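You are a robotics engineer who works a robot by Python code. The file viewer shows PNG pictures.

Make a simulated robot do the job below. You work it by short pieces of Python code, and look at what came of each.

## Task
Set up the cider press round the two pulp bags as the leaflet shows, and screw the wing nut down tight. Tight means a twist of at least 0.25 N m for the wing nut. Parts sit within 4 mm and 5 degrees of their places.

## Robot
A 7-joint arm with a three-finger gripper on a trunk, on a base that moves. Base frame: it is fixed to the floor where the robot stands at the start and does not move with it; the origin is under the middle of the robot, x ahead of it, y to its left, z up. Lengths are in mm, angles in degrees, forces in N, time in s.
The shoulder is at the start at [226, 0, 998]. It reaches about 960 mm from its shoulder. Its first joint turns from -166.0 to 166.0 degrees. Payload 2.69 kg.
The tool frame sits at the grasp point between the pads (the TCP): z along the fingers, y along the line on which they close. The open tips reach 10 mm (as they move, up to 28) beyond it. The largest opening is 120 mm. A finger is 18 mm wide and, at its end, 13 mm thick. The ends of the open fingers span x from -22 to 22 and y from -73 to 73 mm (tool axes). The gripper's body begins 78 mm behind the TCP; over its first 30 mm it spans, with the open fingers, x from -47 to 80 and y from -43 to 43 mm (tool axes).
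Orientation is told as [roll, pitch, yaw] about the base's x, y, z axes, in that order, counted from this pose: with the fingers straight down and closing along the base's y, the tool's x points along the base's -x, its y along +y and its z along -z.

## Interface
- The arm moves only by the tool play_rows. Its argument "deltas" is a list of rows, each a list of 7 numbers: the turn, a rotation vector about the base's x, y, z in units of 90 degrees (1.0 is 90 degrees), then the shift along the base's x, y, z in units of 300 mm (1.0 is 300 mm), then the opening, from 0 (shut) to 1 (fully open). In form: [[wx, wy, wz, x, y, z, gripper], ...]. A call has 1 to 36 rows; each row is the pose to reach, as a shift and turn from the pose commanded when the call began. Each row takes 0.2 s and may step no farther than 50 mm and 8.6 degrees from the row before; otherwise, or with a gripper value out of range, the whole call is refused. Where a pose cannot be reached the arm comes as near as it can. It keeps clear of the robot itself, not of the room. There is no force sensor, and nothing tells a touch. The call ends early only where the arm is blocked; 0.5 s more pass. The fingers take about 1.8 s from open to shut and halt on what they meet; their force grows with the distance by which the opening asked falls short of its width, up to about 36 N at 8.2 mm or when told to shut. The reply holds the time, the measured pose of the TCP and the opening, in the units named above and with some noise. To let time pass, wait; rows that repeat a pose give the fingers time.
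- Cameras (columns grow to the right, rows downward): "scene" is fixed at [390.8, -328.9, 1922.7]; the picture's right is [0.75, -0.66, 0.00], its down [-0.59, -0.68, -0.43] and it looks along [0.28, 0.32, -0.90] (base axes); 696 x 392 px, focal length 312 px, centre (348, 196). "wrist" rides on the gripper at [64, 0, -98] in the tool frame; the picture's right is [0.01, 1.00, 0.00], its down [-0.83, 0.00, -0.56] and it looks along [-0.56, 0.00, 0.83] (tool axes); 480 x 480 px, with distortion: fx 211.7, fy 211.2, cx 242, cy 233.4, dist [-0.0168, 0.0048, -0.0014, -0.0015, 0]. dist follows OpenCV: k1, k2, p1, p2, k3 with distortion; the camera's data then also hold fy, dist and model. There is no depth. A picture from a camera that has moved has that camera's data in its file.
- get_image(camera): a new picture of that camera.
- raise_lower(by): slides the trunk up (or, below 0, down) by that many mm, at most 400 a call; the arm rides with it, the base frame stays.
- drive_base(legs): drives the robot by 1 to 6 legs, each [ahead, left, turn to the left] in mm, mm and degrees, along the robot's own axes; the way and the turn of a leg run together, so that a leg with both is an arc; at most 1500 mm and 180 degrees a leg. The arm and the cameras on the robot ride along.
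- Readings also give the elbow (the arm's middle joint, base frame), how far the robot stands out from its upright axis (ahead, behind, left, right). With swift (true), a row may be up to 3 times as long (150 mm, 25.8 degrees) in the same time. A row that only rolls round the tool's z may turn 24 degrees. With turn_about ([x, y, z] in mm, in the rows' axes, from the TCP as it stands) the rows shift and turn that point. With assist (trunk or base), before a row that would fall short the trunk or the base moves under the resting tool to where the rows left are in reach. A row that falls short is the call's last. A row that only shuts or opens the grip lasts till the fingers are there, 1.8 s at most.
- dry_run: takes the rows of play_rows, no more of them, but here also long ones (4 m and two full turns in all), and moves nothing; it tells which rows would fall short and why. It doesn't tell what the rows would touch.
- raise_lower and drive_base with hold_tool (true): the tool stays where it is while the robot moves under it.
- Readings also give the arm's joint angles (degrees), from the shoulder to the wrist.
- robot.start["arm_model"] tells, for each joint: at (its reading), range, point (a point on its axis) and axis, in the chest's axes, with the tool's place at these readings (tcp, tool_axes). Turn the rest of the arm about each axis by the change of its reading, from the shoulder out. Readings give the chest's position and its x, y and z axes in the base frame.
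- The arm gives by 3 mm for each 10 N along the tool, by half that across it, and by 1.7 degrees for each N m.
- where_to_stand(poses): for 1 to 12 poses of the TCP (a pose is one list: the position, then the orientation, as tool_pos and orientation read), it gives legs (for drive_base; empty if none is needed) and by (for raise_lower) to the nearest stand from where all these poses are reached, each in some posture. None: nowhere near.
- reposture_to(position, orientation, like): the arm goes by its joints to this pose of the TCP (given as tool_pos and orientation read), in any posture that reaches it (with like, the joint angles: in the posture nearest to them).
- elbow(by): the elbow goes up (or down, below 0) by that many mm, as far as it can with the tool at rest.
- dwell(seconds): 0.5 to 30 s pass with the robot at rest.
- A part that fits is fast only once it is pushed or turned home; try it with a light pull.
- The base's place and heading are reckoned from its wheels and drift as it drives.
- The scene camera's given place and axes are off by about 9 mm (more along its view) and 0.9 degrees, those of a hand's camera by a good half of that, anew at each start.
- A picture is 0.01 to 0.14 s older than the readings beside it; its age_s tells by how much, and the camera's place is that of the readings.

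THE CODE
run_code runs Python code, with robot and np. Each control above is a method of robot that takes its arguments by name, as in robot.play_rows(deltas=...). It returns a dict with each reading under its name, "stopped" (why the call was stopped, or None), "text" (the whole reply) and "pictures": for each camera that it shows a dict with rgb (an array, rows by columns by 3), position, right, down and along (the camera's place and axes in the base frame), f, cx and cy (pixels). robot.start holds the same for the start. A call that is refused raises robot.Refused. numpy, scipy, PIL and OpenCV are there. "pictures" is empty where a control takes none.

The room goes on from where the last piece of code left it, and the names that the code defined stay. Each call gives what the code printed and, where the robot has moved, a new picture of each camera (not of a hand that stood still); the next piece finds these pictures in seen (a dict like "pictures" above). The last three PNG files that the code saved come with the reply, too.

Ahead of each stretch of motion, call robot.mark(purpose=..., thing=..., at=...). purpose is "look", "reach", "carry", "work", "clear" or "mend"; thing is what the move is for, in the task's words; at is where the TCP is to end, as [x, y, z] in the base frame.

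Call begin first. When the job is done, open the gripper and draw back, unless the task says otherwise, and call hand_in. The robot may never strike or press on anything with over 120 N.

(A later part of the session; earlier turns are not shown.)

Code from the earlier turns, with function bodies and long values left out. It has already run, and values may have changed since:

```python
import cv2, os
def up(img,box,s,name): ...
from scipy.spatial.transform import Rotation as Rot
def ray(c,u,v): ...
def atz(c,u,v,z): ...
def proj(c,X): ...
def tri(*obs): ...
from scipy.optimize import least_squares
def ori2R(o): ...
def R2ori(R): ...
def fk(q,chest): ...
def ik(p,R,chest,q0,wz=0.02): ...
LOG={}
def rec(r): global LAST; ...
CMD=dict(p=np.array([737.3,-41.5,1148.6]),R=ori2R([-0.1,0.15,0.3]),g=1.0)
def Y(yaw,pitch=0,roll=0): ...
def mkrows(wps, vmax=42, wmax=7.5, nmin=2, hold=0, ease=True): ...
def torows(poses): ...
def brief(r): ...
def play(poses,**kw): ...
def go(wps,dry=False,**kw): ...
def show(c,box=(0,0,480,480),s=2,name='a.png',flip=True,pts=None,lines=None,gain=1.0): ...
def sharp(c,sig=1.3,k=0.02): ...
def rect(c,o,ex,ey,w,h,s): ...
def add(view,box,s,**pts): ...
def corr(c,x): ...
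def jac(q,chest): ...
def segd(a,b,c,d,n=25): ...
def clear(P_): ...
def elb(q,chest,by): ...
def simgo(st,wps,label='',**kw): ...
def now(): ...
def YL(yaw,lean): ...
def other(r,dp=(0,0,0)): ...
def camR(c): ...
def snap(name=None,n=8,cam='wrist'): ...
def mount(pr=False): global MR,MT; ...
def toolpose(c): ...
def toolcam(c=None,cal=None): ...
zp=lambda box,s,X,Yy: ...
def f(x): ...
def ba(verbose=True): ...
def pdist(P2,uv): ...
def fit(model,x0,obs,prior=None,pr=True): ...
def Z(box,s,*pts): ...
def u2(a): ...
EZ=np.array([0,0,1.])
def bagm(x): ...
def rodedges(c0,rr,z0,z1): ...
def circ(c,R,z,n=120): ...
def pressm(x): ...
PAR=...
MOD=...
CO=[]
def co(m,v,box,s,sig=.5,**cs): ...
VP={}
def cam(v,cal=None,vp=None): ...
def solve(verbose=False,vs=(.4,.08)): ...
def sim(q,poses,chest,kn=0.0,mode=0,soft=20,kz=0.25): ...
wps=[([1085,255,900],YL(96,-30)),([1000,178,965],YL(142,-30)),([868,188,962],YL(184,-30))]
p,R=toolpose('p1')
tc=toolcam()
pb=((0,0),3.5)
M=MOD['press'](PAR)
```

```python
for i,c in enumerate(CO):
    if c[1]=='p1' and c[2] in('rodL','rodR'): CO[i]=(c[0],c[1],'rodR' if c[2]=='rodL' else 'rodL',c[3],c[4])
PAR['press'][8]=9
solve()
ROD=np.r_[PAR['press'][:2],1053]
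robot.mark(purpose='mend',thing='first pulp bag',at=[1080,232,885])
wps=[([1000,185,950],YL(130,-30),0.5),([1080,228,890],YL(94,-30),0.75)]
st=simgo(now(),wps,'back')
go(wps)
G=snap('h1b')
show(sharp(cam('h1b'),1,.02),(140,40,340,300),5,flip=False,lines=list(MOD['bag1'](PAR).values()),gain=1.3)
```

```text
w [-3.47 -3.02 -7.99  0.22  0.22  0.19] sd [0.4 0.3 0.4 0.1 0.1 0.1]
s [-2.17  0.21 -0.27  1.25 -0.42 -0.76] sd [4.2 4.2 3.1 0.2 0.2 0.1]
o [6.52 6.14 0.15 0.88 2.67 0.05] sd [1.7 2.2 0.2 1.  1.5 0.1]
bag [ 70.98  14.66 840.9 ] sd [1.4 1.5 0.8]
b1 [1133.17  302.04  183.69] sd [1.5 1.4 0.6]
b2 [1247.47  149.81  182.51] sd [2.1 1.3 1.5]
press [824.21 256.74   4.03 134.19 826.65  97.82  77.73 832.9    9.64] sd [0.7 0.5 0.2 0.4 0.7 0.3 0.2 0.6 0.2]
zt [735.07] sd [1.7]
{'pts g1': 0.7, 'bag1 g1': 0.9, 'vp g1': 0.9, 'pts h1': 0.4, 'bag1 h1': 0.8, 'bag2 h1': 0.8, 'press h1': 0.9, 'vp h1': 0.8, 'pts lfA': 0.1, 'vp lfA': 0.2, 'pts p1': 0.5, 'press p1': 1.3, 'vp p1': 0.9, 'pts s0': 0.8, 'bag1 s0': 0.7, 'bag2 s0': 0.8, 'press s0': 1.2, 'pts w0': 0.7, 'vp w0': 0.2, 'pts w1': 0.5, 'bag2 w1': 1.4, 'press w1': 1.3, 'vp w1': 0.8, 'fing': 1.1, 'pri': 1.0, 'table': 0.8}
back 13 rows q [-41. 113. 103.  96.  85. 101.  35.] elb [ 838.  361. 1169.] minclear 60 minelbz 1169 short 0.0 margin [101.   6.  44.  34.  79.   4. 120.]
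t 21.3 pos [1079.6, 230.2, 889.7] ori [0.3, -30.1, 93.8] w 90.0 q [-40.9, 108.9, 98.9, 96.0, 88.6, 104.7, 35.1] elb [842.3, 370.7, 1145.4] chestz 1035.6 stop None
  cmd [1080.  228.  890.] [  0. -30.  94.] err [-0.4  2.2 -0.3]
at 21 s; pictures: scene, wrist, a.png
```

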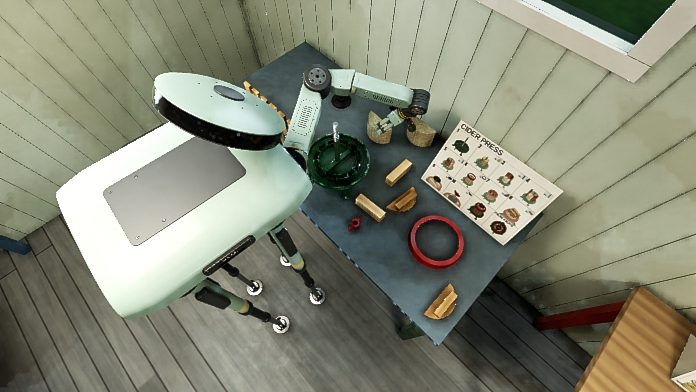

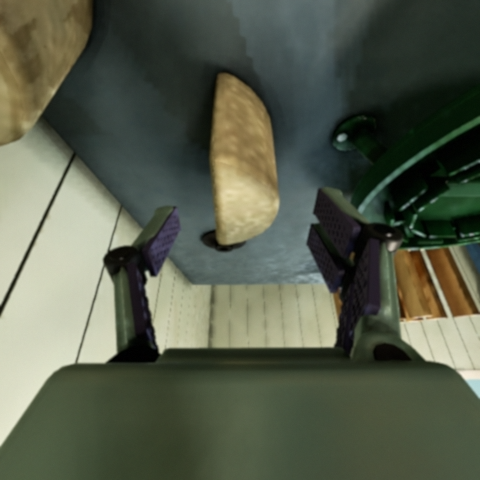

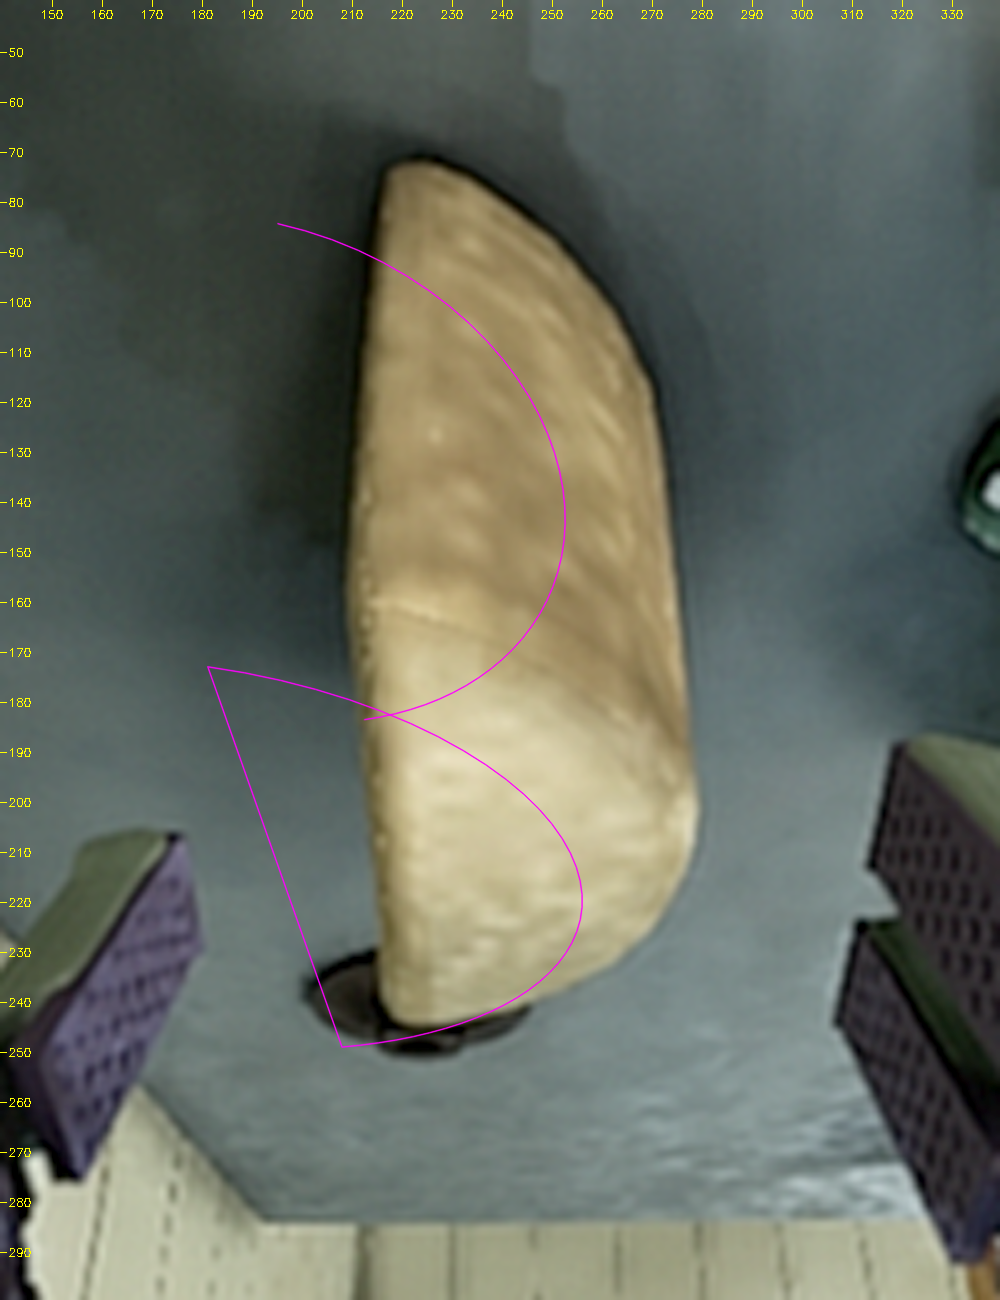

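```python
from scipy.spatial import ConvexHull
_sph=np.array([[np.cos(e)*np.cos(a),np.cos(e)*np.sin(a),np.sin(e)] for e in np.radians([-90,-60,-30,0,30,60,90]) for a in np.radians(np.arange(0,360,30))])
def bagpts(x,sh):
    cx,cy,a=x;R,d,zt,zb,rho=sh;c=np.array([cx,cy,0]);h=np.degrees(np.arccos((d+rho)/(R-rho)))
    arc=np.array([c+(R-rho)*u2(a+t) for t in np.linspace(-h,h,25)]);P_=np.vstack([arc+(zt-rho)*EZ,arc+(zb+rho)*EZ])
    Rz=Rot.from_euler('z',a,degrees=True).as_matrix()
    return (P_[:,None]+rho*(_sph@Rz.T)[None]).reshape(-1,3)
def hull(P_):
    def g(c):
        h=ConvexHull(proj(c,P_)).vertices;return P_[np.r_[h,h[0]]]
    return g
def contour(c,seed,fn,thr,box=(0,0,480,480),s=4,step=24):
    x0,y0,x1,y1=box;im=cv2.resize(fn(c['rgb'][y0:y1,x0:x1].astype(np.float32)),None,fx=s,fy=s,interpolation=cv2.INTER_CUBIC)
    m=(im>thr).astype(np.uint8);n,lab=cv2.connectedComponents(m);m=(lab==lab[int((seed[1]-y0)*s),int((seed[0]-x0)*s)]).astype(np.uint8)
    C=max(cv2.findContours(m,cv2.RETR_EXTERNAL,cv2.CHAIN_APPROX_NONE)[0],key=len)[:,0][::step].astype(float)
    return (C+.5)/s-.5+[x0,y0]
def refine(c,C,ch=lambda im:im[...,0],L=3,closed=True):
    # slide contour points to the steepest edge along their normals
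    from scipy.ndimage import map_coordinates
    im=ch(c['rgb'].astype(float));T=np.roll(C,-1,0)-np.roll(C,1,0);T/=np.linalg.norm(T,axis=1)[:,None];N=np.c_[T[:,1],-T[:,0]];t=np.arange(-L,L+.01,.1);o=[]
    for p,n in zip(C,N):
        v=map_coordinates(im,[p[1]+t*n[1],p[0]+t*n[0]],order=3,mode='nearest');g=np.abs(np.gradient(v));o.append(p+n*t[g.argmax()])
    return np.array(o)
warm=lambda im:im[...,0]-im[...,2]
CT={}
for v,sd in [('h1',(230,150)),('g1',(230,150)),('h1b',(240,150)),('g1c',(230,150))]:
    C=refine(LOG[v],contour(LOG[v],sd,warm,22,(165,50,295,300)))
    if v in('g1','g1c'): C=C[~((C[:,1]>200)&(C[:,1]<250)&(C[:,0]<215))]
    if v=='g1c': C=C[~((C[:,1]>200)&(C[:,1]<255)&(C[:,0]>275))]
    CT[v]=C
def bm(x):
    sh=x[:5];return dict(a=hull(bagpts(x[5:8],sh)),b=hull(bagpts(x[8:11],sh)),c=hull(bagpts(x[11:14],sh)))
x=fit(bm,[72,12,843,735,4,1133,302,183.5,1120,290,178,1133,302,182],[('h1','a',CT['h1']),('g1','a',CT['g1']),('h1b','b',CT['h1b']),('g1c','c',CT['g1c'])],prior=[5,3,5,2,2]+[30]*9)
SH=x[:5];B1=x[8:11]
show(sharp(cam('h1b'),1,.02),(190,55,300,260),5,flip=False,lines=[bm(x)['b'](cam('h1b'))],gain=1.3)
p,R=toolpose('g1c');xb=x[11:14];print('in g1c: chord',(np.r_[xb[:2],0]-p)@u2(93.5),'flat y',(np.r_[xb[:2],0]+SH[1]*u2(xb[2])-p)@u2(183.5))
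```

```text
code29:5: RuntimeWarning: invalid value encountered in arccos
  cx,cy,a=x;R,d,zt,zb,rho=sh;c=np.array([cx,cy,0]);h=np.degrees(np.arccos((d+rho)/(R-rho)))
Traceback (most recent call last):
  File "code29", line 34, in <module>
    x=fit(bm,[72,12,843,735,4,1133,302,183.5,1120,290,178,1133,302,182],[('h1','a',CT['h1']),('g1','a',CT['g1']),('h1b','b',CT['h1b']),('g1c','c',CT['g1c'])],prior=[5,3,5,2,2]+[30]*9)
  File "code19", line 53, in fit
    r=least_squares(f,x0,loss='soft_l1',f_scale=1)
  File "code19", line 49, in f
    Pm=np.atleast_2d(M[n](cams[v]) if callable(M[n]) else M[n]);P2=proj(cams[v],Pm)
                     ~~~~^^^^^^^^^
  File "code29", line 11, in g
    h=ConvexHull(proj(c,P_)).vertices;return P_[np.r_[h,h[0]]]
      ~~~~~~~~~~^^^^^^^^^^^^
ValueError: Points cannot contain NaN
at 21 s; pictures: none, as the robot has not moved
```

```python
def fit(model,x0,obs,prior=None,pr=True):
    x0=np.array(x0,float);cams=[(cam(o[0]) if isinstance(o[0],str) else o[0]) for o in obs]
    def f(dx):
        M=model(x0+dx);res=[]
        for c,(v,n,uv) in zip(cams,obs):
            Pm=np.atleast_2d(M[n](c) if callable(M[n]) else M[n]);P2=proj(c,Pm)
            res.append((P2-np.array(uv)).ravel() if len(Pm)==1 else pdist(P2,uv))
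        if prior is not None: res.append(dx/np.array(prior)*.5)
        return np.concatenate(res)
    def J(dx):
        f0=f(dx);return np.array([(f(dx+e*1e-3)-f0)/1e-3 for e in np.eye(len(dx))]).T
    r=least_squares(f,np.zeros(len(x0)),J,loss='soft_l1',f_scale=.7,max_nfev=60)
    if pr: print('fit',(x0+r.x).round(2),'sd',(.5*np.sqrt(np.abs(np.diag(np.linalg.pinv(r.jac.T@r.jac))))).round(1),'rms',np.sqrt((r.fun**2).mean()).round(2),'max',np.abs(r.fun).max().round(1))
    return x0+r.x
x=fit(bm,[72,12,843,735,4,1133,302,183.5,1120,290,178,1133,302,182],[('h1','a',CT['h1']),('g1','a',CT['g1']),('h1b','b',CT['h1b']),('g1c','c',CT['g1c'])],prior=[5,3,5,2,2]+[30]*9)
SH=x[:5];B1=x[8:11]
show(sharp(cam('h1b'),1,.02),(190,55,300,260),5,flip=False,lines=[bm(x)['b'](cam('h1b'))],gain=1.3)
p,R=toolpose('g1c');xb=x[11:14];print('in g1c: chord',(np.r_[xb[:2],0]-p)@u2(93.5),'flat y',(np.r_[xb[:2],0]+SH[1]*u2(xb[2])-p)@u2(183.5))
```

```text
fit [  73.88   16.37  843.93  741.72    6.   1135.35  298.29  184.2  1117.47
  284.17  181.49 1133.27  299.59  184.91] sd [0.6 0.5 0.3 1.  0.4 0.5 0.7 0.2 0.6 0.7 0.3 0.5 0.8 0.2] rms 0.87 max 5.3
in g1c: chord 33.278744026830886 flat y -27.18089453874537
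at 21 s; pictures: a.png
```

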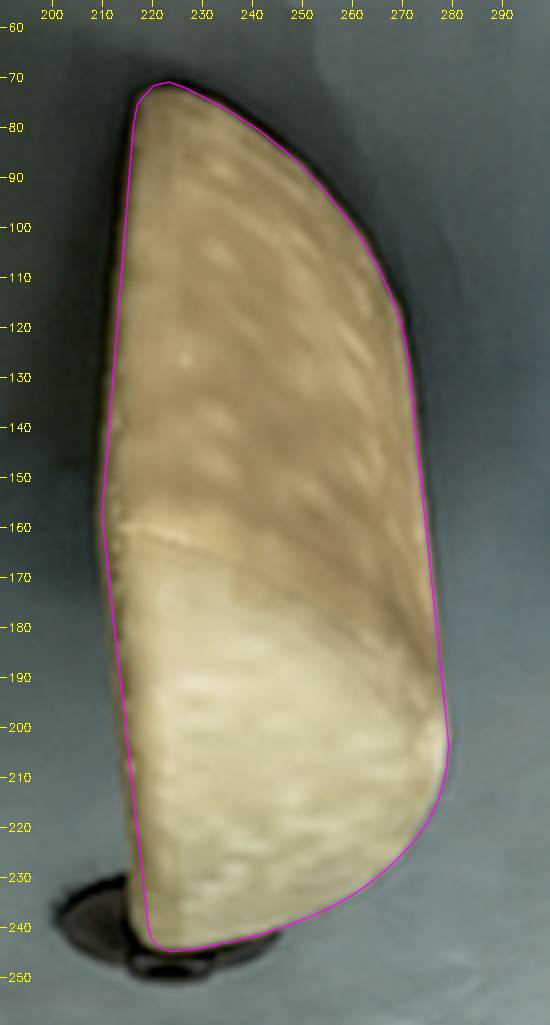

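```python
tc=toolcam()
def onx(u,v,x,tc=None):
    o,d=ray(tc or toolcam(),u,v);return (o+d*(x-o[0])/d[0]).round(1)
show(sharp(cam('g1c'),1,.02),(130,190,220,365),7,'a.png',flip=False,gain=2)
show(sharp(cam('g1c'),1,.02),(275,175,385,365),7,'b.png',flip=False,gain=2)
print('single distal top near/far',onx(183,243.5,9),onx(188.5,268,-9))
print('knuckle centre',onx(159.5,250,10),'outer',onx(143.5,250,10))
print('prox near',onx(167,257,9),onx(161,335,9),'far',onx(176,280,-9),onx(173,345,-9))
print('B tip',onx(291.5,185,22),onx(288.5,209,4),'B top',onx(314,221,22),'A tip',onx(287,221,-4),'A top',onx(300,284,-22))
print('B prox',onx(332,233.5,22),onx(350,303,22),'knuckle',onx(346,227,23),onx(358,228,23))
```

```text
single distal top near/far [  9.  -31.4 -19.4] [ -9.  -31.6 -17.6]
knuckle centre [ 10.  -40.7 -25.9] outer [ 10.  -48.2 -25.9]
prox near [  9.  -36.3 -29.8] [  9.  -27.4 -67. ] far [ -9.  -36.1 -26.6] [ -9.  -28.7 -60.4]
B tip [22.  29.5 26.2] [ 4.  30.1 27.8] B top [ 22.   30.7 -19.6] A tip [-4.  29.5 25. ] A top [-22.   31.7 -17.4]
B prox [ 22.   35.4 -30.1] [ 22.   27.8 -65.5] knuckle [ 23.   42.5 -26.5] [ 23.   47.4 -27.3]
at 21 s; pictures: a.png, b.png
```

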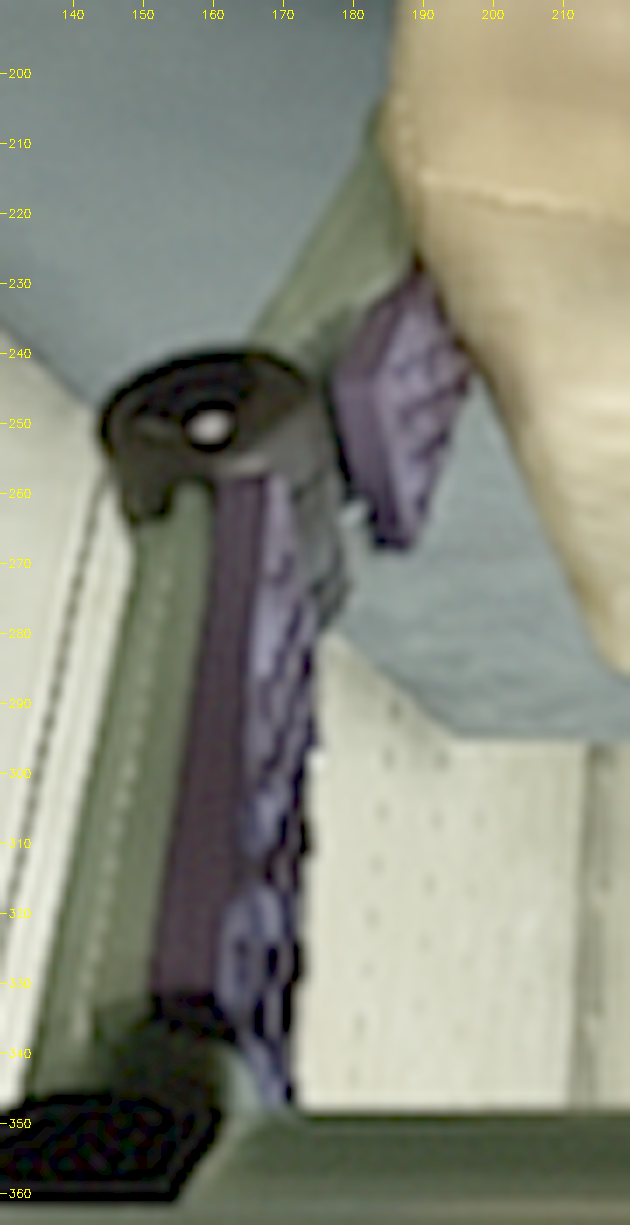

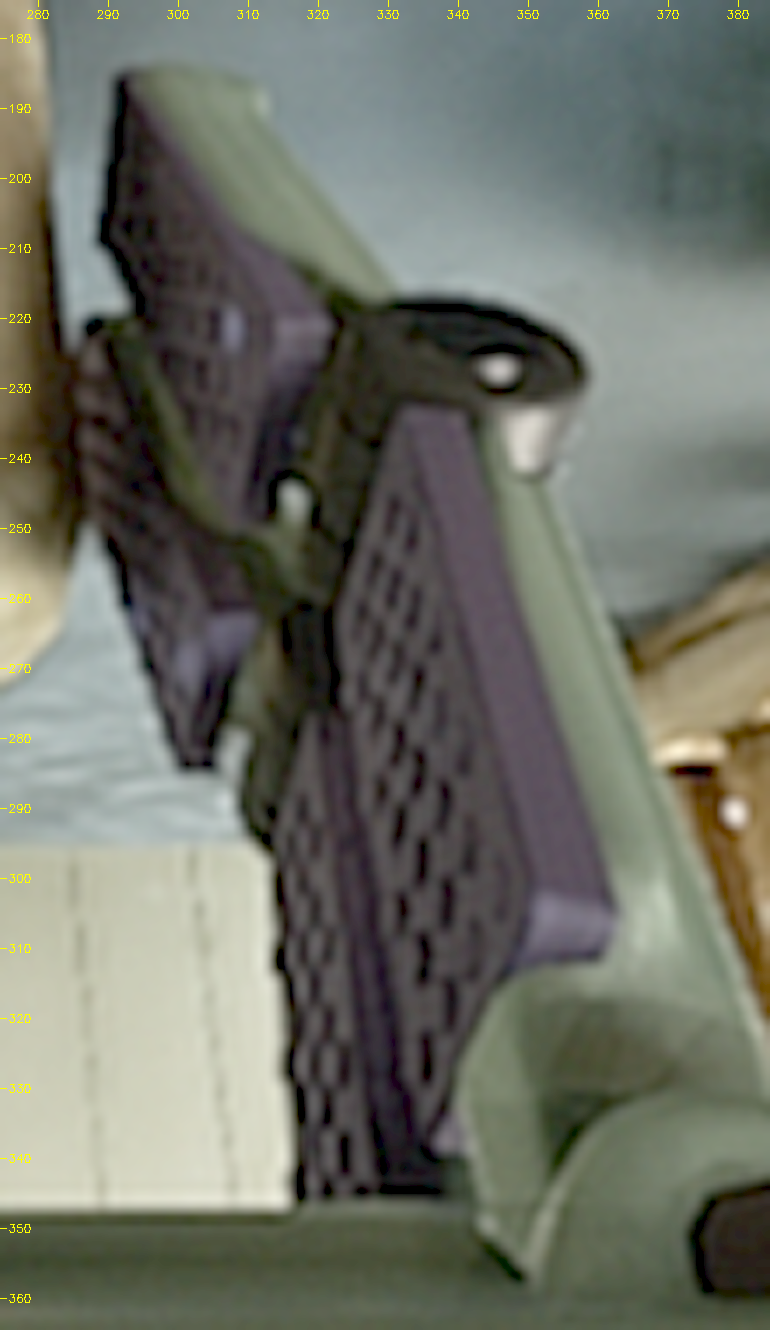

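```python
LEAN=40
a=B1[2]-90
off=12.8+9*np.cos(np.radians(LEAN))+27*np.sin(np.radians(LEAN))
tg=np.r_[B1[:2],844-23]+u2(B1[2])*44.6-off*u2(a)
print(off,tg)
BIAS=np.array([-1.8,1.0,-1.0])
wps=[(tg-BIAS-22*YL(a,-LEAN)[:,2],YL(a,-LEAN),0.68),(tg-BIAS,None,0.62)]
st=simgo(now(),wps,'in')
st=simgo(st,[(tg+[0,0,70],None),([1000,178,955],YL(142,-LEAN)),([868,188,950],YL(184,-LEAN)),([862,215,935],None),([862,215,890],None)],'carry')
poses=mkrows(wps,vmax=30)
play(poses+[(poses[-1][0],poses[-1][1],0.0)])
G=snap('g1d')
p,R=toolpose('g1d');print('cam-derived',p.round(1),R2ori(R).round(2))
show(sharp(cam('g1d'),1,.02),(120,50,380,370),4,flip=False,lines=[hull(bagpts(B1,SH))(cam('g1d'))],gain=1.3)
```

```text
37.04966544960736 [1073.84050336  245.98028913  821.        ]
in 3 rows q [-37. 105. 109.  98.  97. 104.  32.] elb [ 859.  355. 1121.] minclear 25 minelbz 1121 short 0.0 margin [125.  16.  38.  49.  67.  10. 139.]
carry 17 rows q [-63. 111.  99. 113.  43. 101. -49.] elb [ 747.  453. 1161.] minclear 35 minelbz 1133 short 0.0 margin [101.   2.  35.  34.  68.   1. 122.]
t 23.5 pos [1073.6, 245.5, 820.3] ori [-0.1, -39.8, 91.3] w 58.5 q [-37.3, 105.6, 109.2, 98.7, 97.4, 103.4, 31.2] elb [859.3, 356.7, 1120.4] chestz 1035.5 stop None
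  cmd [1075.6  245.   822. ] [  0.  -40.   91.5] err [-2.   0.5 -1.7]
cam-derived [1075.1  247.2  820.8] [-6.000e-02 -4.001e+01  9.134e+01]
at 24 s; pictures: scene, wrist, a.png
```

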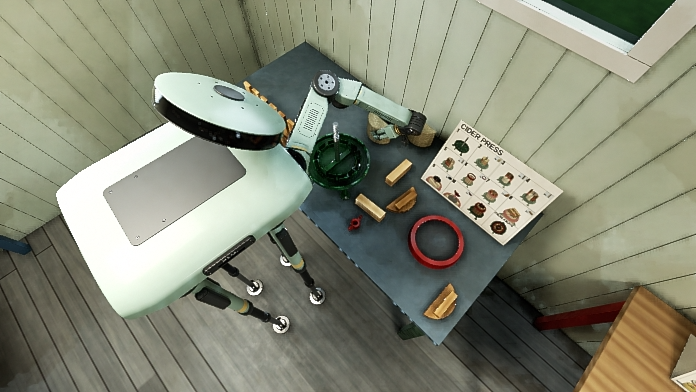

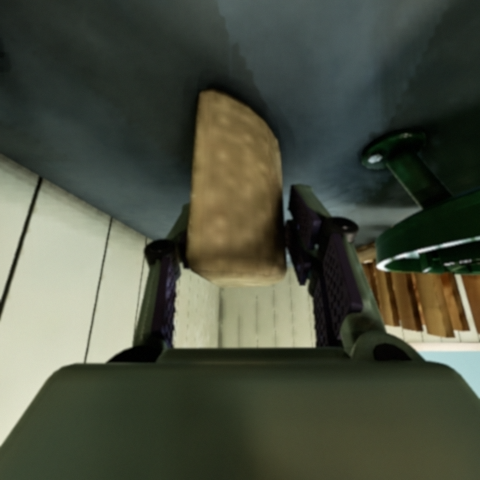

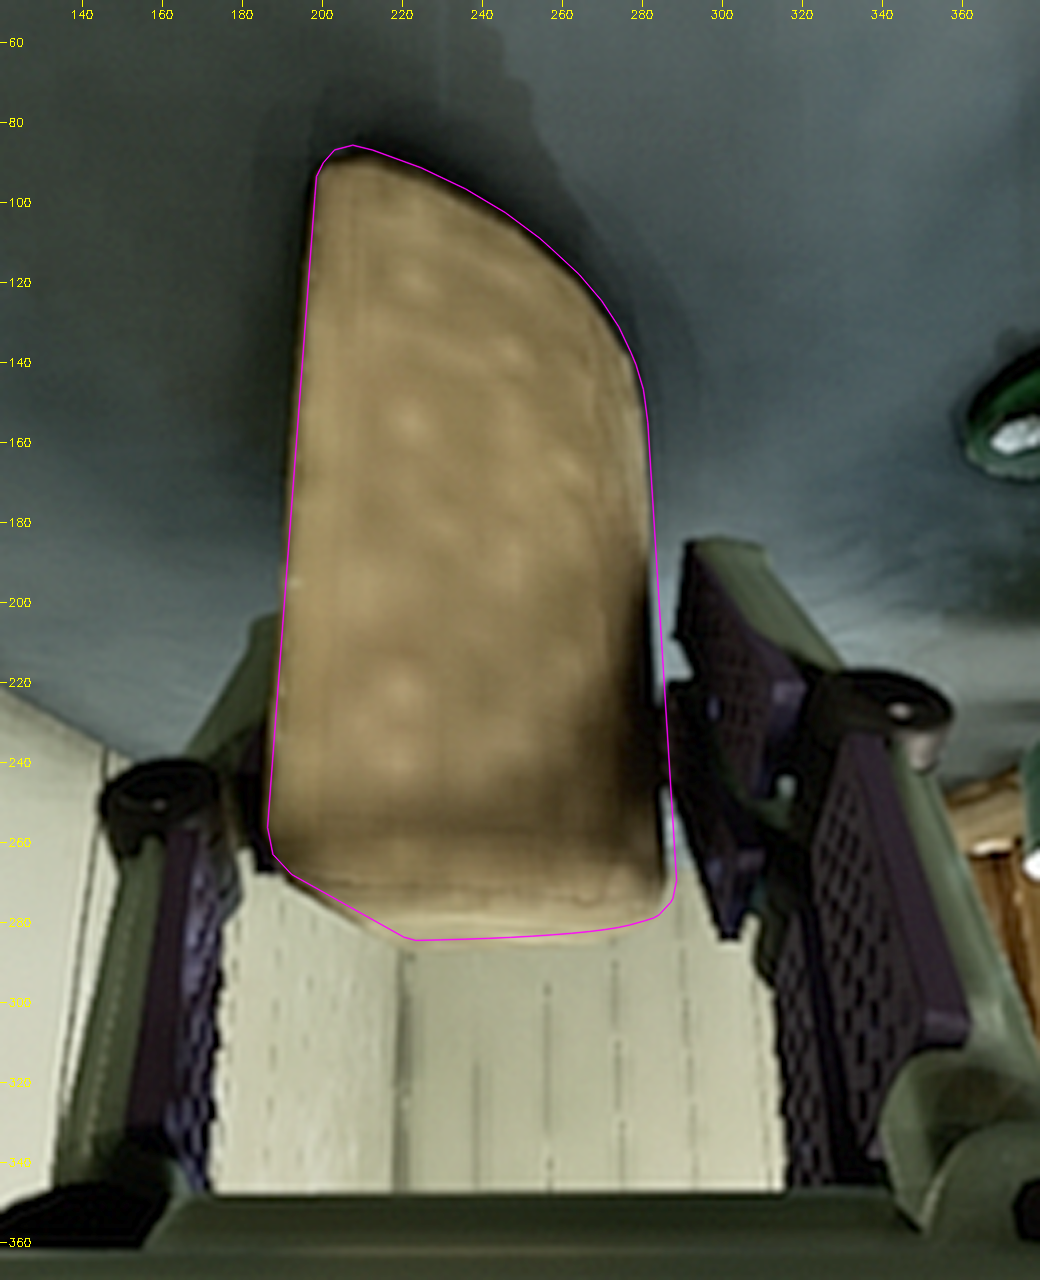

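```python
robot.mark(purpose='carry',thing='first pulp bag',at=[862,215,890])
go([(CMD['p']+[0,0,15],)],vmax=8)
G=snap('g1e')
p,R=toolpose('g1e');print('cam-derived',p.round(1),R2ori(R).round(2))
p0,R0_=toolpose('g1d');HB=(bagpts(B1,SH)-p0)@R0_
show(sharp(cam('g1e'),1,.02),(120,50,380,370),4,flip=False,lines=[hull(HB@R.T+p)(cam('g1e'))],gain=1.3)
```

```text
t 24.5 pos [1073.9, 244.8, 835.6] ori [0.1, -39.7, 91.2] w 58.5 q [-37.7, 106.9, 108.0, 98.9, 96.1, 104.2, 32.0] elb [857.6, 358.8, 1130.9] chestz 1035.5 stop None
  cmd [1075.6  245.   837. ] [  0.  -40.   91.5] err [-1.7 -0.2 -1.4]
cam-derived [1074.2  247.   835.1] [  0.11 -39.7   91.38]
at 24 s; pictures: scene, wrist, a.png
```

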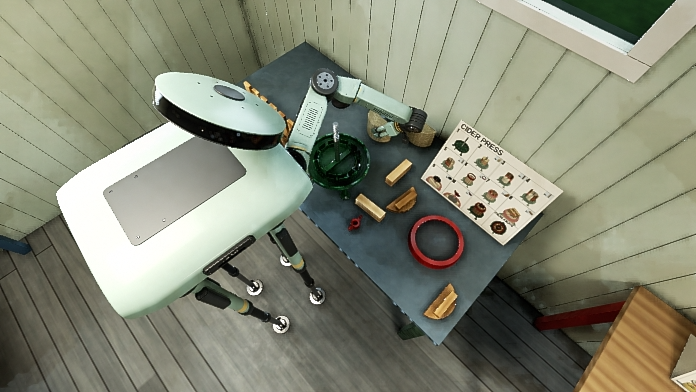

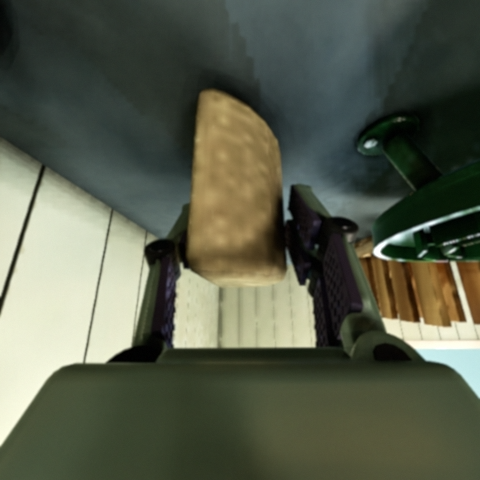

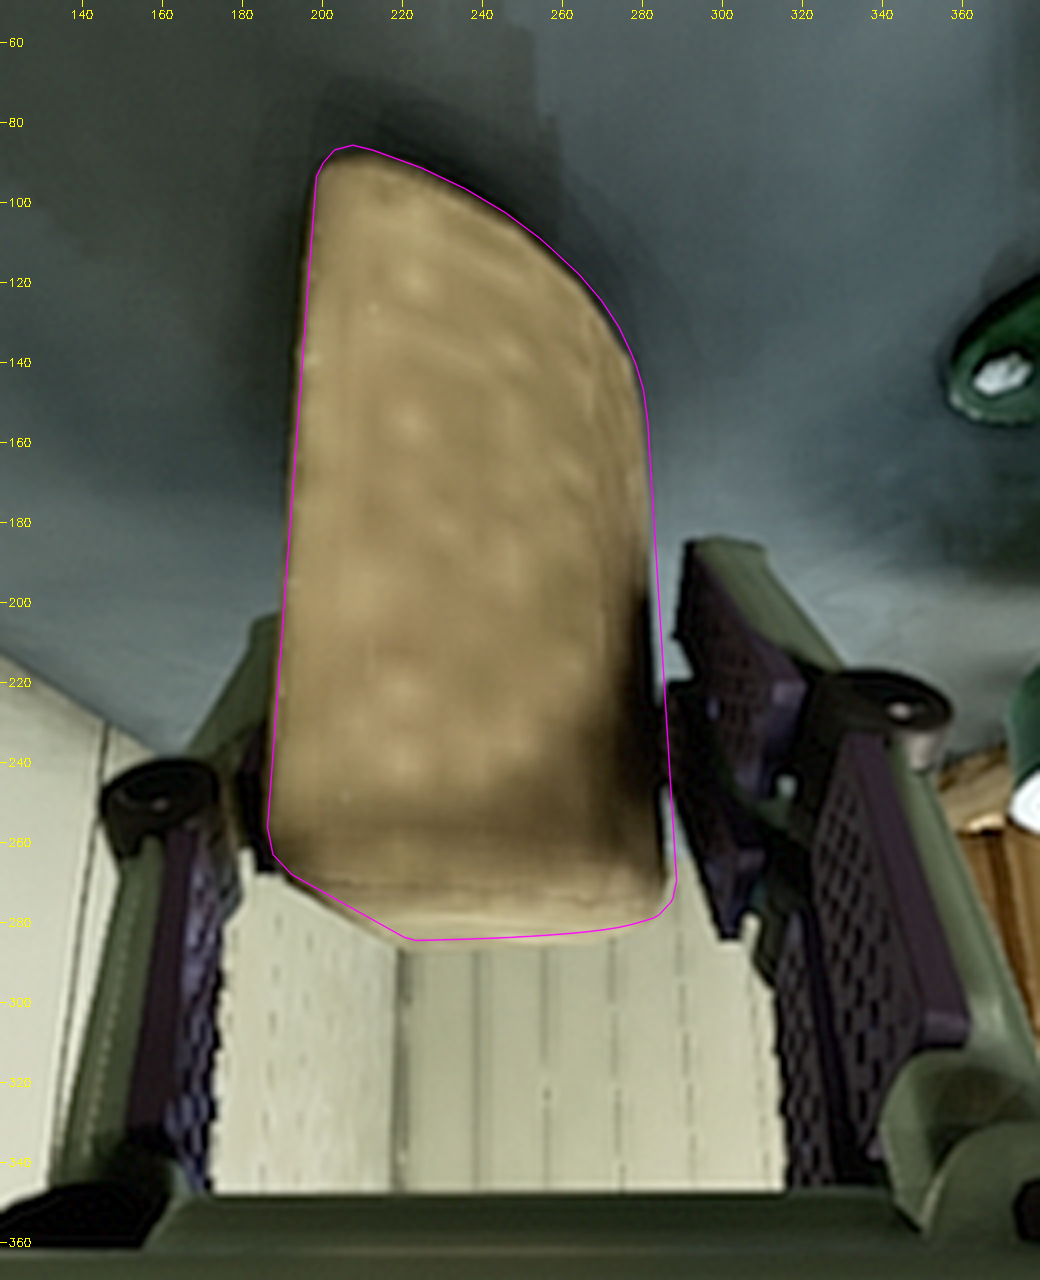

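```python
wps=[([1062,228,905],YL(103,-LEAN)),([1000,180,936],YL(142,-LEAN)),([866,194,936],YL(184,-LEAN))]
st=simgo(now(),wps,'carry')
go(wps,vmax=30,wmax=6)
G=snap('p2',10)
p,R=toolpose('p2');print('cam-derived',p.round(1),R2ori(R).round(2))
M=MOD['press'](PAR)
show(sharp(cam('p2'),1,.02),(40,0,360,370),3.5,flip=False,lines=[v for v in M.values() if not callable(v)]+[hull(HB@R.T+p)(cam('p2'))],gain=1.5)
```

```text
carry 14 rows q [-61. 116.  96. 111.  37. 102. -50.] elb [ 749.  437. 1190.] minclear 37 minelbz 1143 short 0.0 margin [103.   3.  34.  36.  71.   2. 122.]
t 28.2 pos [864.9, 194.7, 935.3] ori [-0.2, -39.7, -175.9] w 58.5 q [-61.2, 113.8, 93.8, 111.8, 38.1, 103.4, -51.8] elb [749.6, 442.7, 1179.0] chestz 1035.9 stop None
  cmd [866. 194. 936.] [   0.  -40. -176.] err [-1.1  0.7 -0.7]
cam-derived [864.5 196.4 936.1] [ 4.0000e-02 -3.9810e+01 -1.7585e+02]
at 28 s; pictures: scene, wrist, a.png
```

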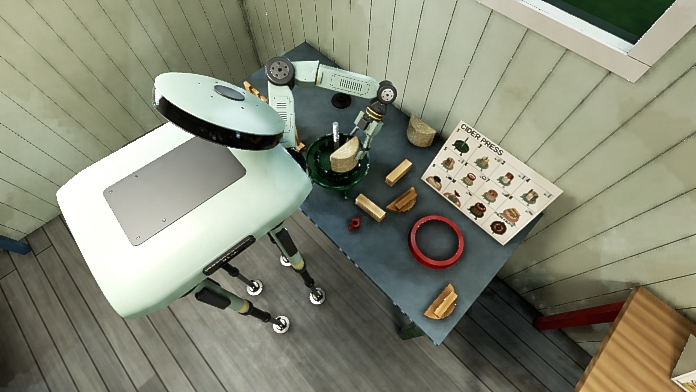

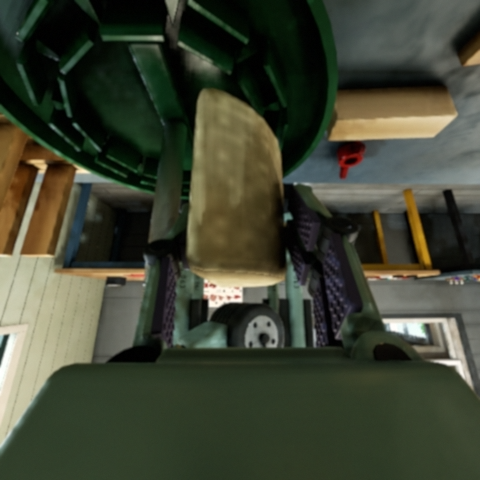

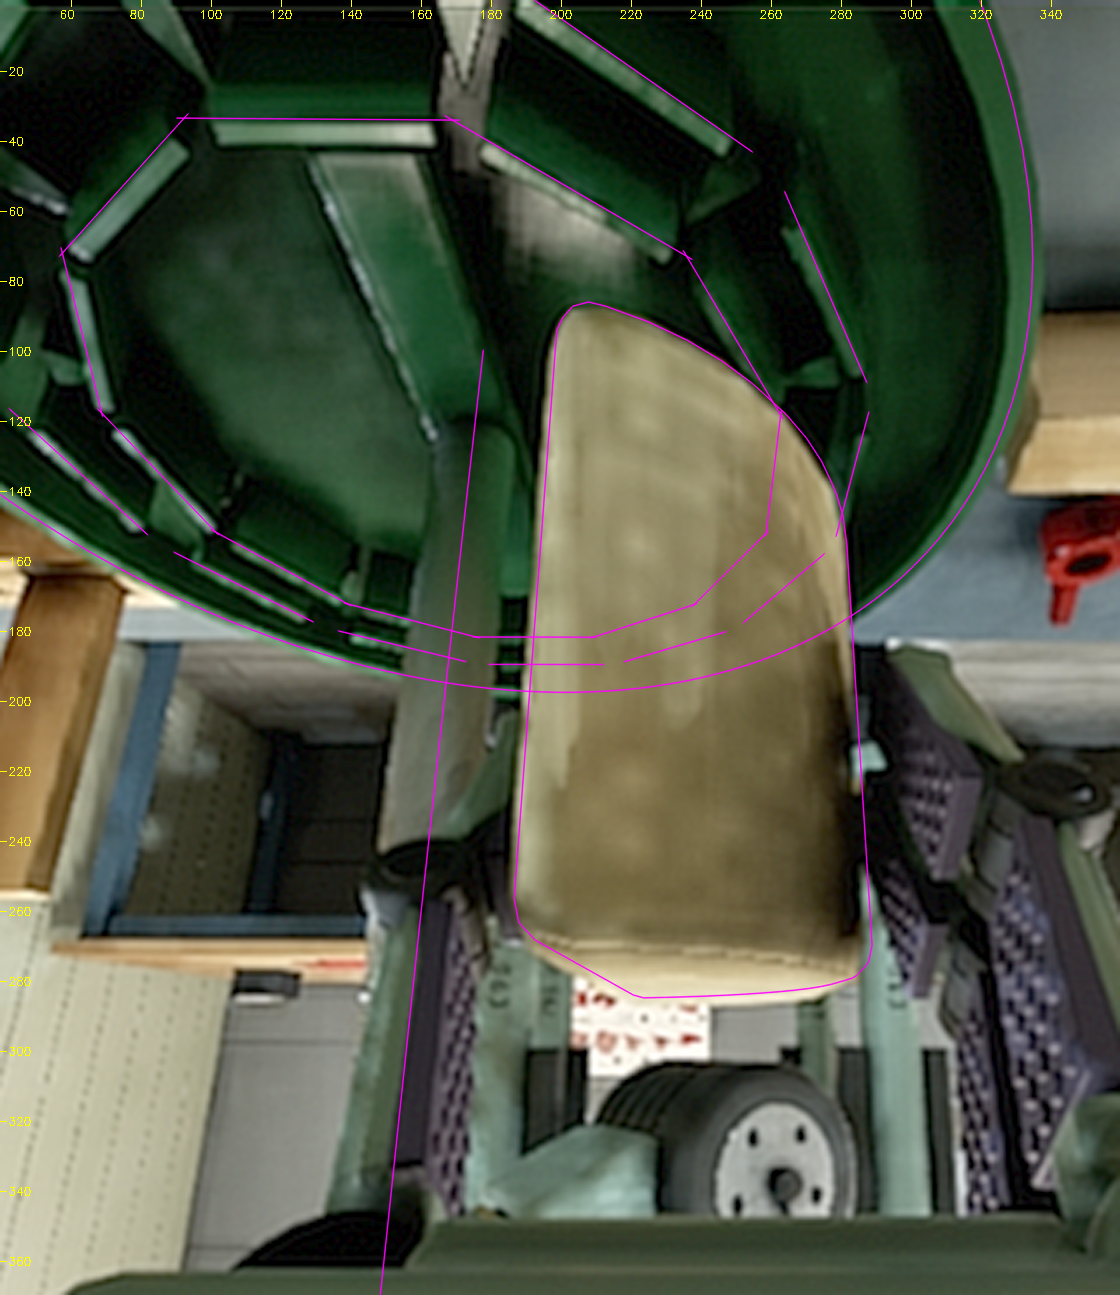

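```python
qb=((40,0),3.5)
co('press','p2',*qb,i0=[(220,133),(430,135)],i11=[(488,153),(668,255)],o11=[(525,8),(725,148)],o10=[(792,232),(853,372)],i1=[(180,148),(80,252)],i2=[(74,272),(105,410)],i3=[(120,434),(208,528)],o3=[(37,434),(140,528)],rim=[(990,60),(1022,200),(1023,340),(990,480),(920,570),(100,556),(280,640),(380,665)],rodR=[(428,480),(412,620),(392,760)])
solve()
c0=np.r_[PAR['press'][:2],0];a0=PAR['press'][2]
def pc(X): X=np.array(X)-c0;return np.array([X@u2(a0),X@u2(a0+90),X[2]]).round(1)
show(sharp(cam('p1'),1,.02),(80,20,260,190),7,flip=False,gain=2.2)
show(sharp(cam('p2'),1,.02),(50,20,230,190),7,'b.png',flip=False,gain=2.2)
```

```text
w [-3.44 -2.96 -8.17  0.23  0.23  0.14] sd [0.4 0.2 0.4 0.1 0.1 0.1]
s [-2.55  1.04 -0.91  1.27 -0.42 -0.78] sd [4.2 4.2 3.1 0.2 0.2 0.1]
o [6.55 6.09 0.14 0.55 2.76 0.03] sd [1.7 2.2 0.2 1.  1.5 0.1]
bag [ 71.1   14.7  840.97] sd [1.4 1.5 0.8]
b1 [1133.01  302.24  183.74] sd [1.5 1.4 0.6]
b2 [1247.27  149.72  182.27] sd [2.1 1.3 1.5]
press [823.55 256.82   3.95 134.26 826.59  97.87  77.76 832.99   9.71] sd [0.7 0.4 0.2 0.4 0.6 0.3 0.2 0.6 0.1]
zt [735.04] sd [1.7]
{'pts g1': 0.8, 'bag1 g1': 0.9, 'vp g1': 0.9, 'pts h1': 0.4, 'bag1 h1': 0.8, 'bag2 h1': 0.8, 'press h1': 0.9, 'vp h1': 0.9, 'pts lfA': 0.1, 'vp lfA': 0.2, 'pts p1': 0.5, 'press p1': 1.3, 'vp p1': 0.7, 'press p2': 1.6, 'vp p2': 1.2, 'pts s0': 0.8, 'bag1 s0': 0.7, 'bag2 s0': 0.8, 'press s0': 1.2, 'pts w0': 0.7, 'vp w0': 0.2, 'pts w1': 0.5, 'bag2 w1': 1.4, 'press w1': 1.3, 'vp w1': 0.9, 'fing': 1.2, 'pri': 1.0, 'table': 0.8}
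at 28 s; pictures: a.png, b.png
```

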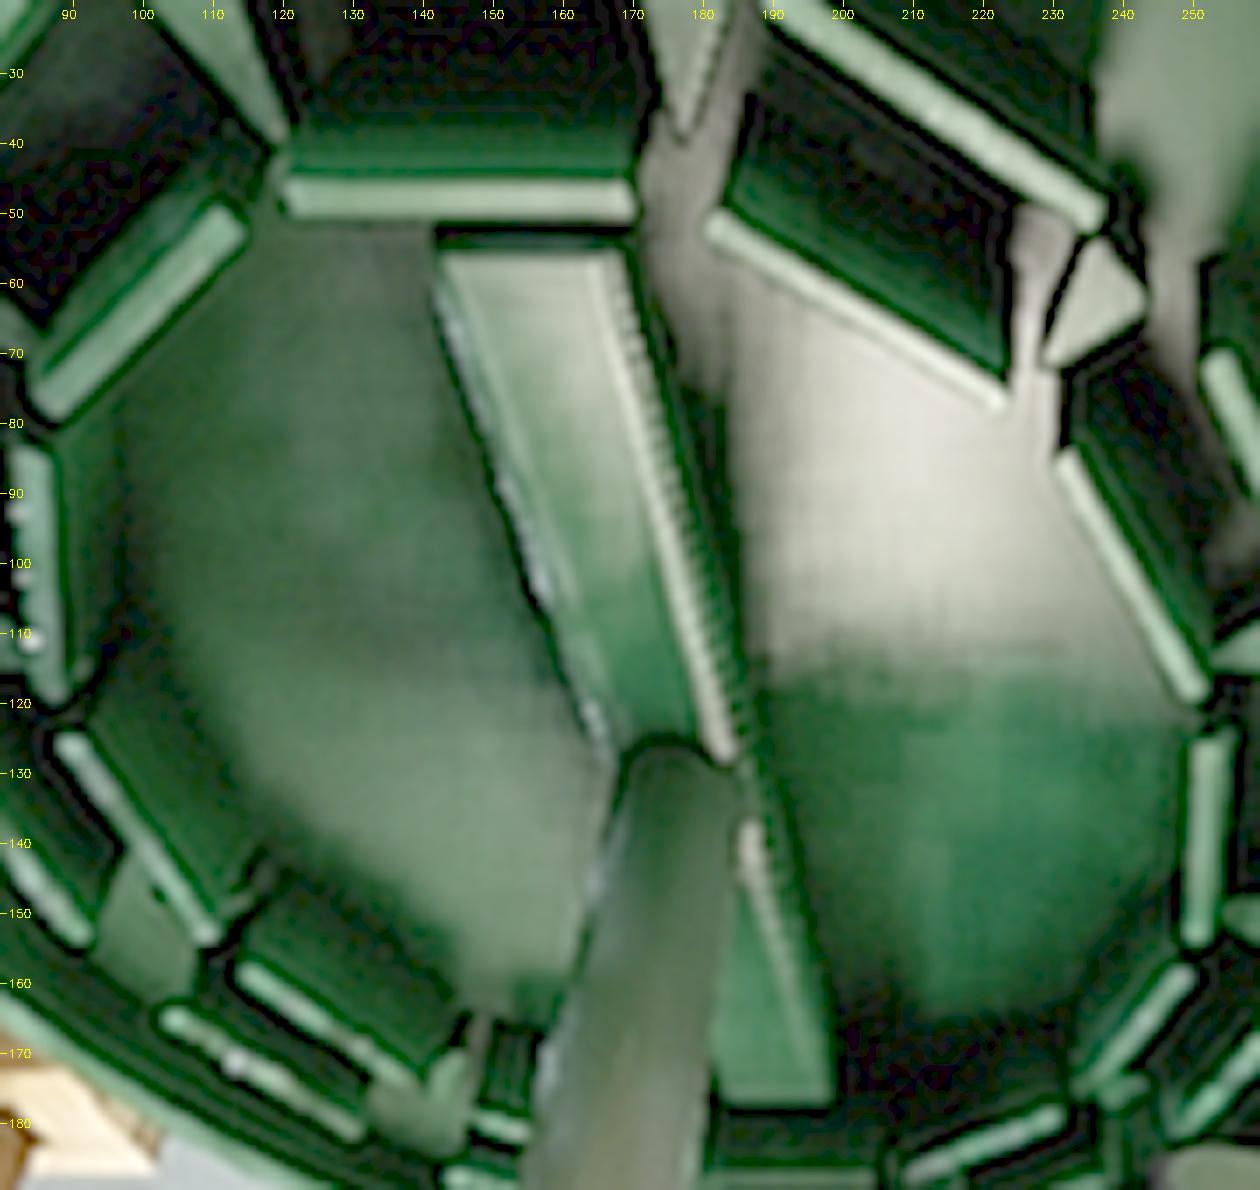

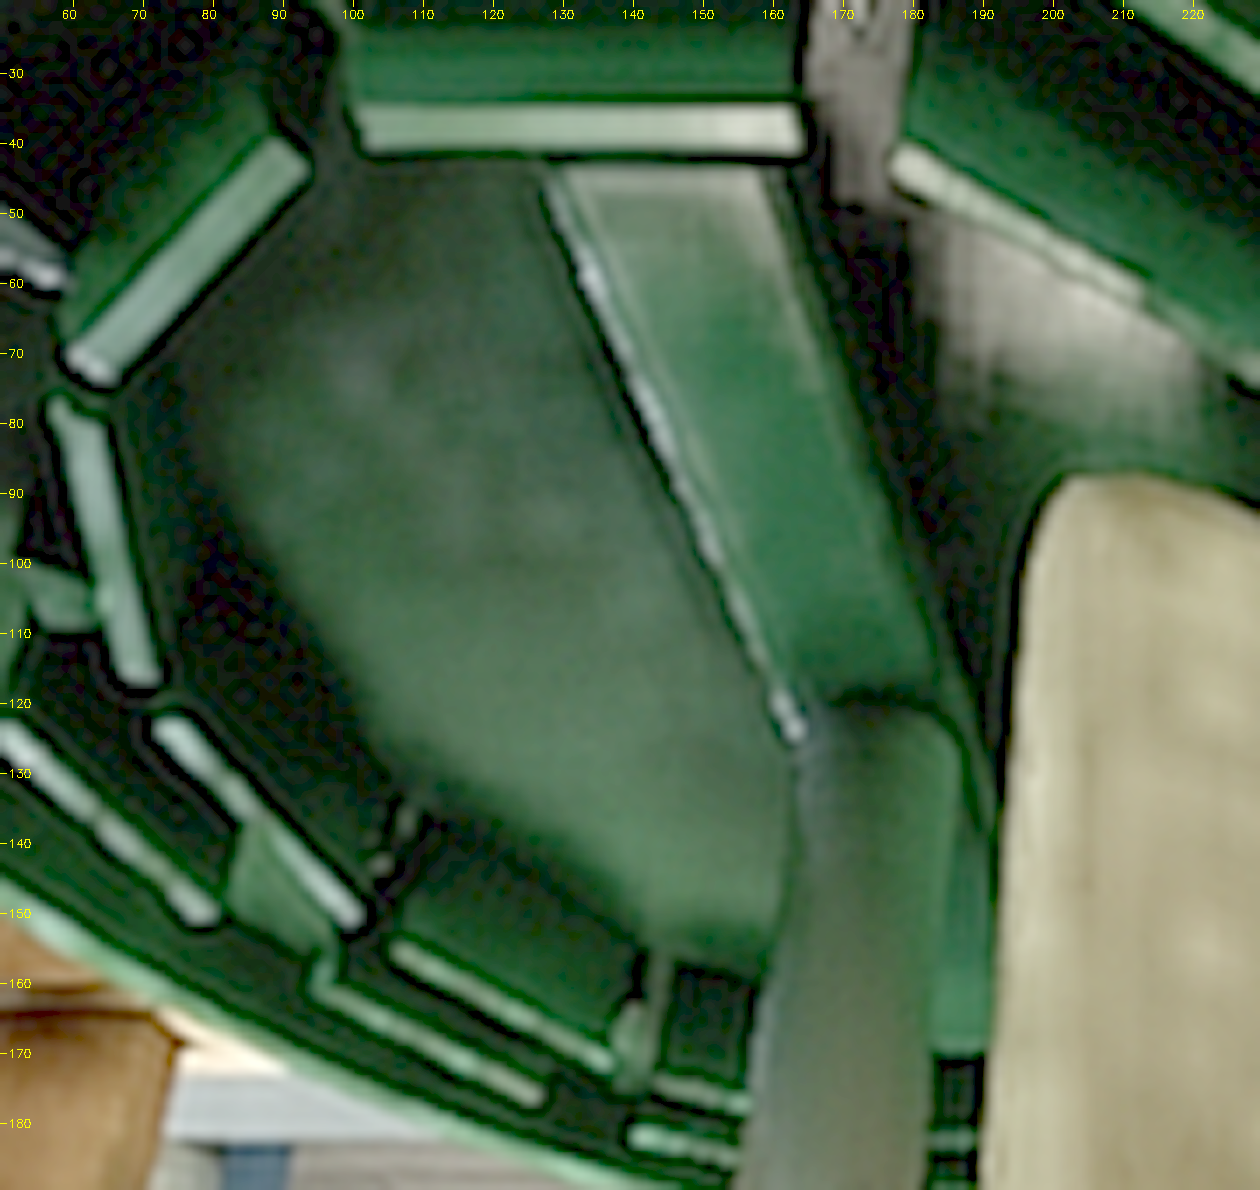

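```python
def onplane(v,uv,n,d):
    o,r_=ray(cam(v),*uv);return o+r_*(d-(o-c0)@n)/(r_@n)
for v,b,P_ in [('p1',(80,20),(487,1025)),('p1',(80,20),(530,1030)),('p2',(50,20),(675,960)),('p2',(50,20),(750,972))]:
    X=onplane(v,zp(b,7,*P_),u2(a0+150),76);print('k5 base',pc(X),round((X-c0)@u2(a0+240),1))
for v,b,P_ in [('p1',(80,20),(465,1012)),('p2',(50,20),(645,950)),('p2',(50,20),(430,810))]:
    X=onplane(v,zp(b,7,*P_),u2(a0+120),76);print('k4 base',pc(X),round((X-c0)@u2(a0+210),1))
print('rod base',pc(onplane('p1',zp((80,20),7,660,740),u2(a0),9.6)),pc(onplane('p2',zp((50,20),7,880,698),u2(a0),9.6)))
zr=onplane('p1',zp((80,20),7,660,740),u2(a0),9.6)[2]
for P_ in [(440,255),(622,255),(605,760),(735,750),(832,1105)]: print('rib',pc(atz(cam('p1'),*zp((80,20),7,*P_),zr)))
for P_ in [(283,180),(283,218),(636,180),(636,218)]: print('i0 top',pc(atz(cam('p1'),*zp((80,20),7,*P_),833)))
for P_ in [(365,14),(365,40),(568,14),(568,40),(355,62),(392,52),(424,140),(598,48),(645,60),(622,135)]: print('o0/wedge',pc(atz(cam('p1'),*zp(*pb,*P_),833)))
# bag in hand
C=refine(LOG['g1e'],contour(LOG['g1e'],(230,150),lambda im:im[...,0]-im[...,2],20,(178,70,290,262)))
C=C[(C[:,1]<200)]
C=np.vstack([C,refine(LOG['p2'],np.array(Z(*qb,(545,960),(580,980),(640,1000),(720,1004),(790,1001),(845,985))))[1:-1]])
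CT['g1e']=C
def bm2(x):
    sh=x[:5];return dict(a=hull(bagpts(x[5:8],sh)),b=hull(bagpts(x[8:11],sh)),c=hull(bagpts(x[11:14],sh)))
x=fit(bm2,np.r_[SH,1135,298,184,B1,B1],[('h1','a',CT['h1']),('g1','a',CT['g1']),('h1b','b',CT['h1b']),('g1d','c',C)],prior=[5,3,5,4,2]+[30]*9)
p,R=toolpose('g1d');xb=x[11:14];a=91.35
print('chord',(np.r_[xb[:2],0]-p)@u2(a),'flat y',(np.r_[xb[:2],0]+x[1]*u2(xb[2])-p)@u2(a+90),'apex',(np.r_[xb[:2],0]+x[0]*u2(xb[2])-p)@u2(a+90),'bottom',x[3]-p[2])
```

```text
k5 base [-56.9  53.5 813.1] -17.9
k5 base [-60.5  47.2 810.8] -10.6
k5 base [-57.4  52.5 810.3] -16.8
k5 base [-63.4  42.2 808.3] -4.9
k4 base [-54.   56.6 812.6] 18.5
k4 base [-54.5  56.3 810.5] 19.0
k4 base [-23.1  74.4 809.8] -17.2
rod base [9.600e+00 7.000e-01 8.229e+02] [  9.6  -2.9 821.2]
rib [ 68.4   7.9 822.9]
rib [ 68.4 -11.9 822.9]
rib [  6.4   9.7 822.9]
rib [  8.   -9.7 822.9]
rib [-67.7 -10.  822.9]
i0 top [ 79.   16.9 833. ]
i0 top [ 75.9  18.5 833. ]
i0 top [ 79.  -18.2 833. ]
i0 top [ 75.9 -17.2 833. ]
o0/wedge [ 99.5  16.1 833. ]
o0/wedge [ 96.2  18.  833. ]
o0/wedge [ 99.6 -19.2 833. ]
o0/wedge [ 96.3 -18.1 833. ]
o0/wedge [ 93.4  21.5 833. ]
o0/wedge [ 94.7  14.1 833. ]
o0/wedge [ 82.2  14.8 833. ]
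o0/wedge [ 95.3 -23.1 833. ]
o0/wedge [ 93.7 -31.1 833. ]
o0/wedge [ 83. -24. 833.]
fit [  74.04   17.05  844.85  743.16    7.09 1135.64  296.95  184.54 1117.89
  282.94  181.92 1119.02  282.85  181.09] sd [0.6 0.5 0.4 1.  0.3 0.6 0.8 0.2 0.6 0.7 0.2 0.6 1.1 0.3] rms 0.97 max 5.8
chord 34.604226803206146 flat y -27.684712738978853 apex 29.304282496125087 bottom -77.65798300611243
at 28 s; pictures: none, as the robot has not moved
```

```python
def tpose(v):
    c=cam(v);tc=toolcam();R=camR(c)@camR(tc).T;return c['position']-R@tc['position'],R
for v in ('h1','g1','p1','p2'):
    p,R=tpose(v);print(v,p.round(1),R2ori(R).round(2),(p-LOG[v].get('cp',p)).round(1),VP[v].round(2))
p,R=tpose('p2');B=p-CMD['p']
tg=c0+36.5*u2(a0)-42.5*u2(a0+90)+890*EZ-B;print(tg)
Rg=YL(180+a0-0.1,-LEAN-0.2)
poses=mkrows([(tg+[0,0,40],Rg),(tg+[0,0,22],),(tg,)],vmax=12)
play(poses)
G=snap('p3',10)
p,R=toolpose('p3');print('cam-derived',p.round(1),R2ori(R).round(2))
M=MOD['press'](PAR)
show(sharp(cam('p3'),1,.02),(40,0,360,370),3.5,flip=False,lines=[v for v in M.values() if not callable(v)]+[hull(HB@R.T+p)(cam('p3'))],gain=1.7)
```

```text
h1 [1087.   224.2  913.7] [  0.11 -30.04  92.3 ] [0. 0. 0.] [ 0.24  0.32 -0.16  0.01  0.16 -0.05]
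g1 [1089.8  266.3  834.9] [  0.15 -30.04  93.29] [-2.7  0.8 -2.1] [ 0.66 -0.53 -0.02 -0.03  0.07  0.  ]
p1 [866.6 189.6 961.1] [-4.0000e-02 -3.0040e+01 -1.7625e+02] [-1.4  1.6 -0.9] [-0.26 -0.29  0.11  0.04 -0.04  0.09]
p2 [865.5 196.3 936. ] [-6.0000e-02 -3.9750e+01 -1.7578e+02] [-0.5  2.3 -0. ] [ 0.19 -0.32 -0.95  0.06 -0.01 -0.08]
[863.3776027  214.67748503 890.03052163]
t 29.9 pos [862.3, 216.0, 890.9] ori [-0.2, -40.2, -175.9] w 58.5 q [-62.4, 110.0, 98.4, 112.8, 43.8, 101.5, -49.5] elb [744.6, 454.3, 1153.9] chestz 1035.9 stop None
  cmd [863.4 214.7 890. ] [   0.   -40.2 -176.2] err [-1.1  1.3  0.9]
cam-derived [861.5 218.  891.9] [-1.2000e-01 -4.0090e+01 -1.7589e+02]
at 30 s; pictures: scene, wrist, a.png
```

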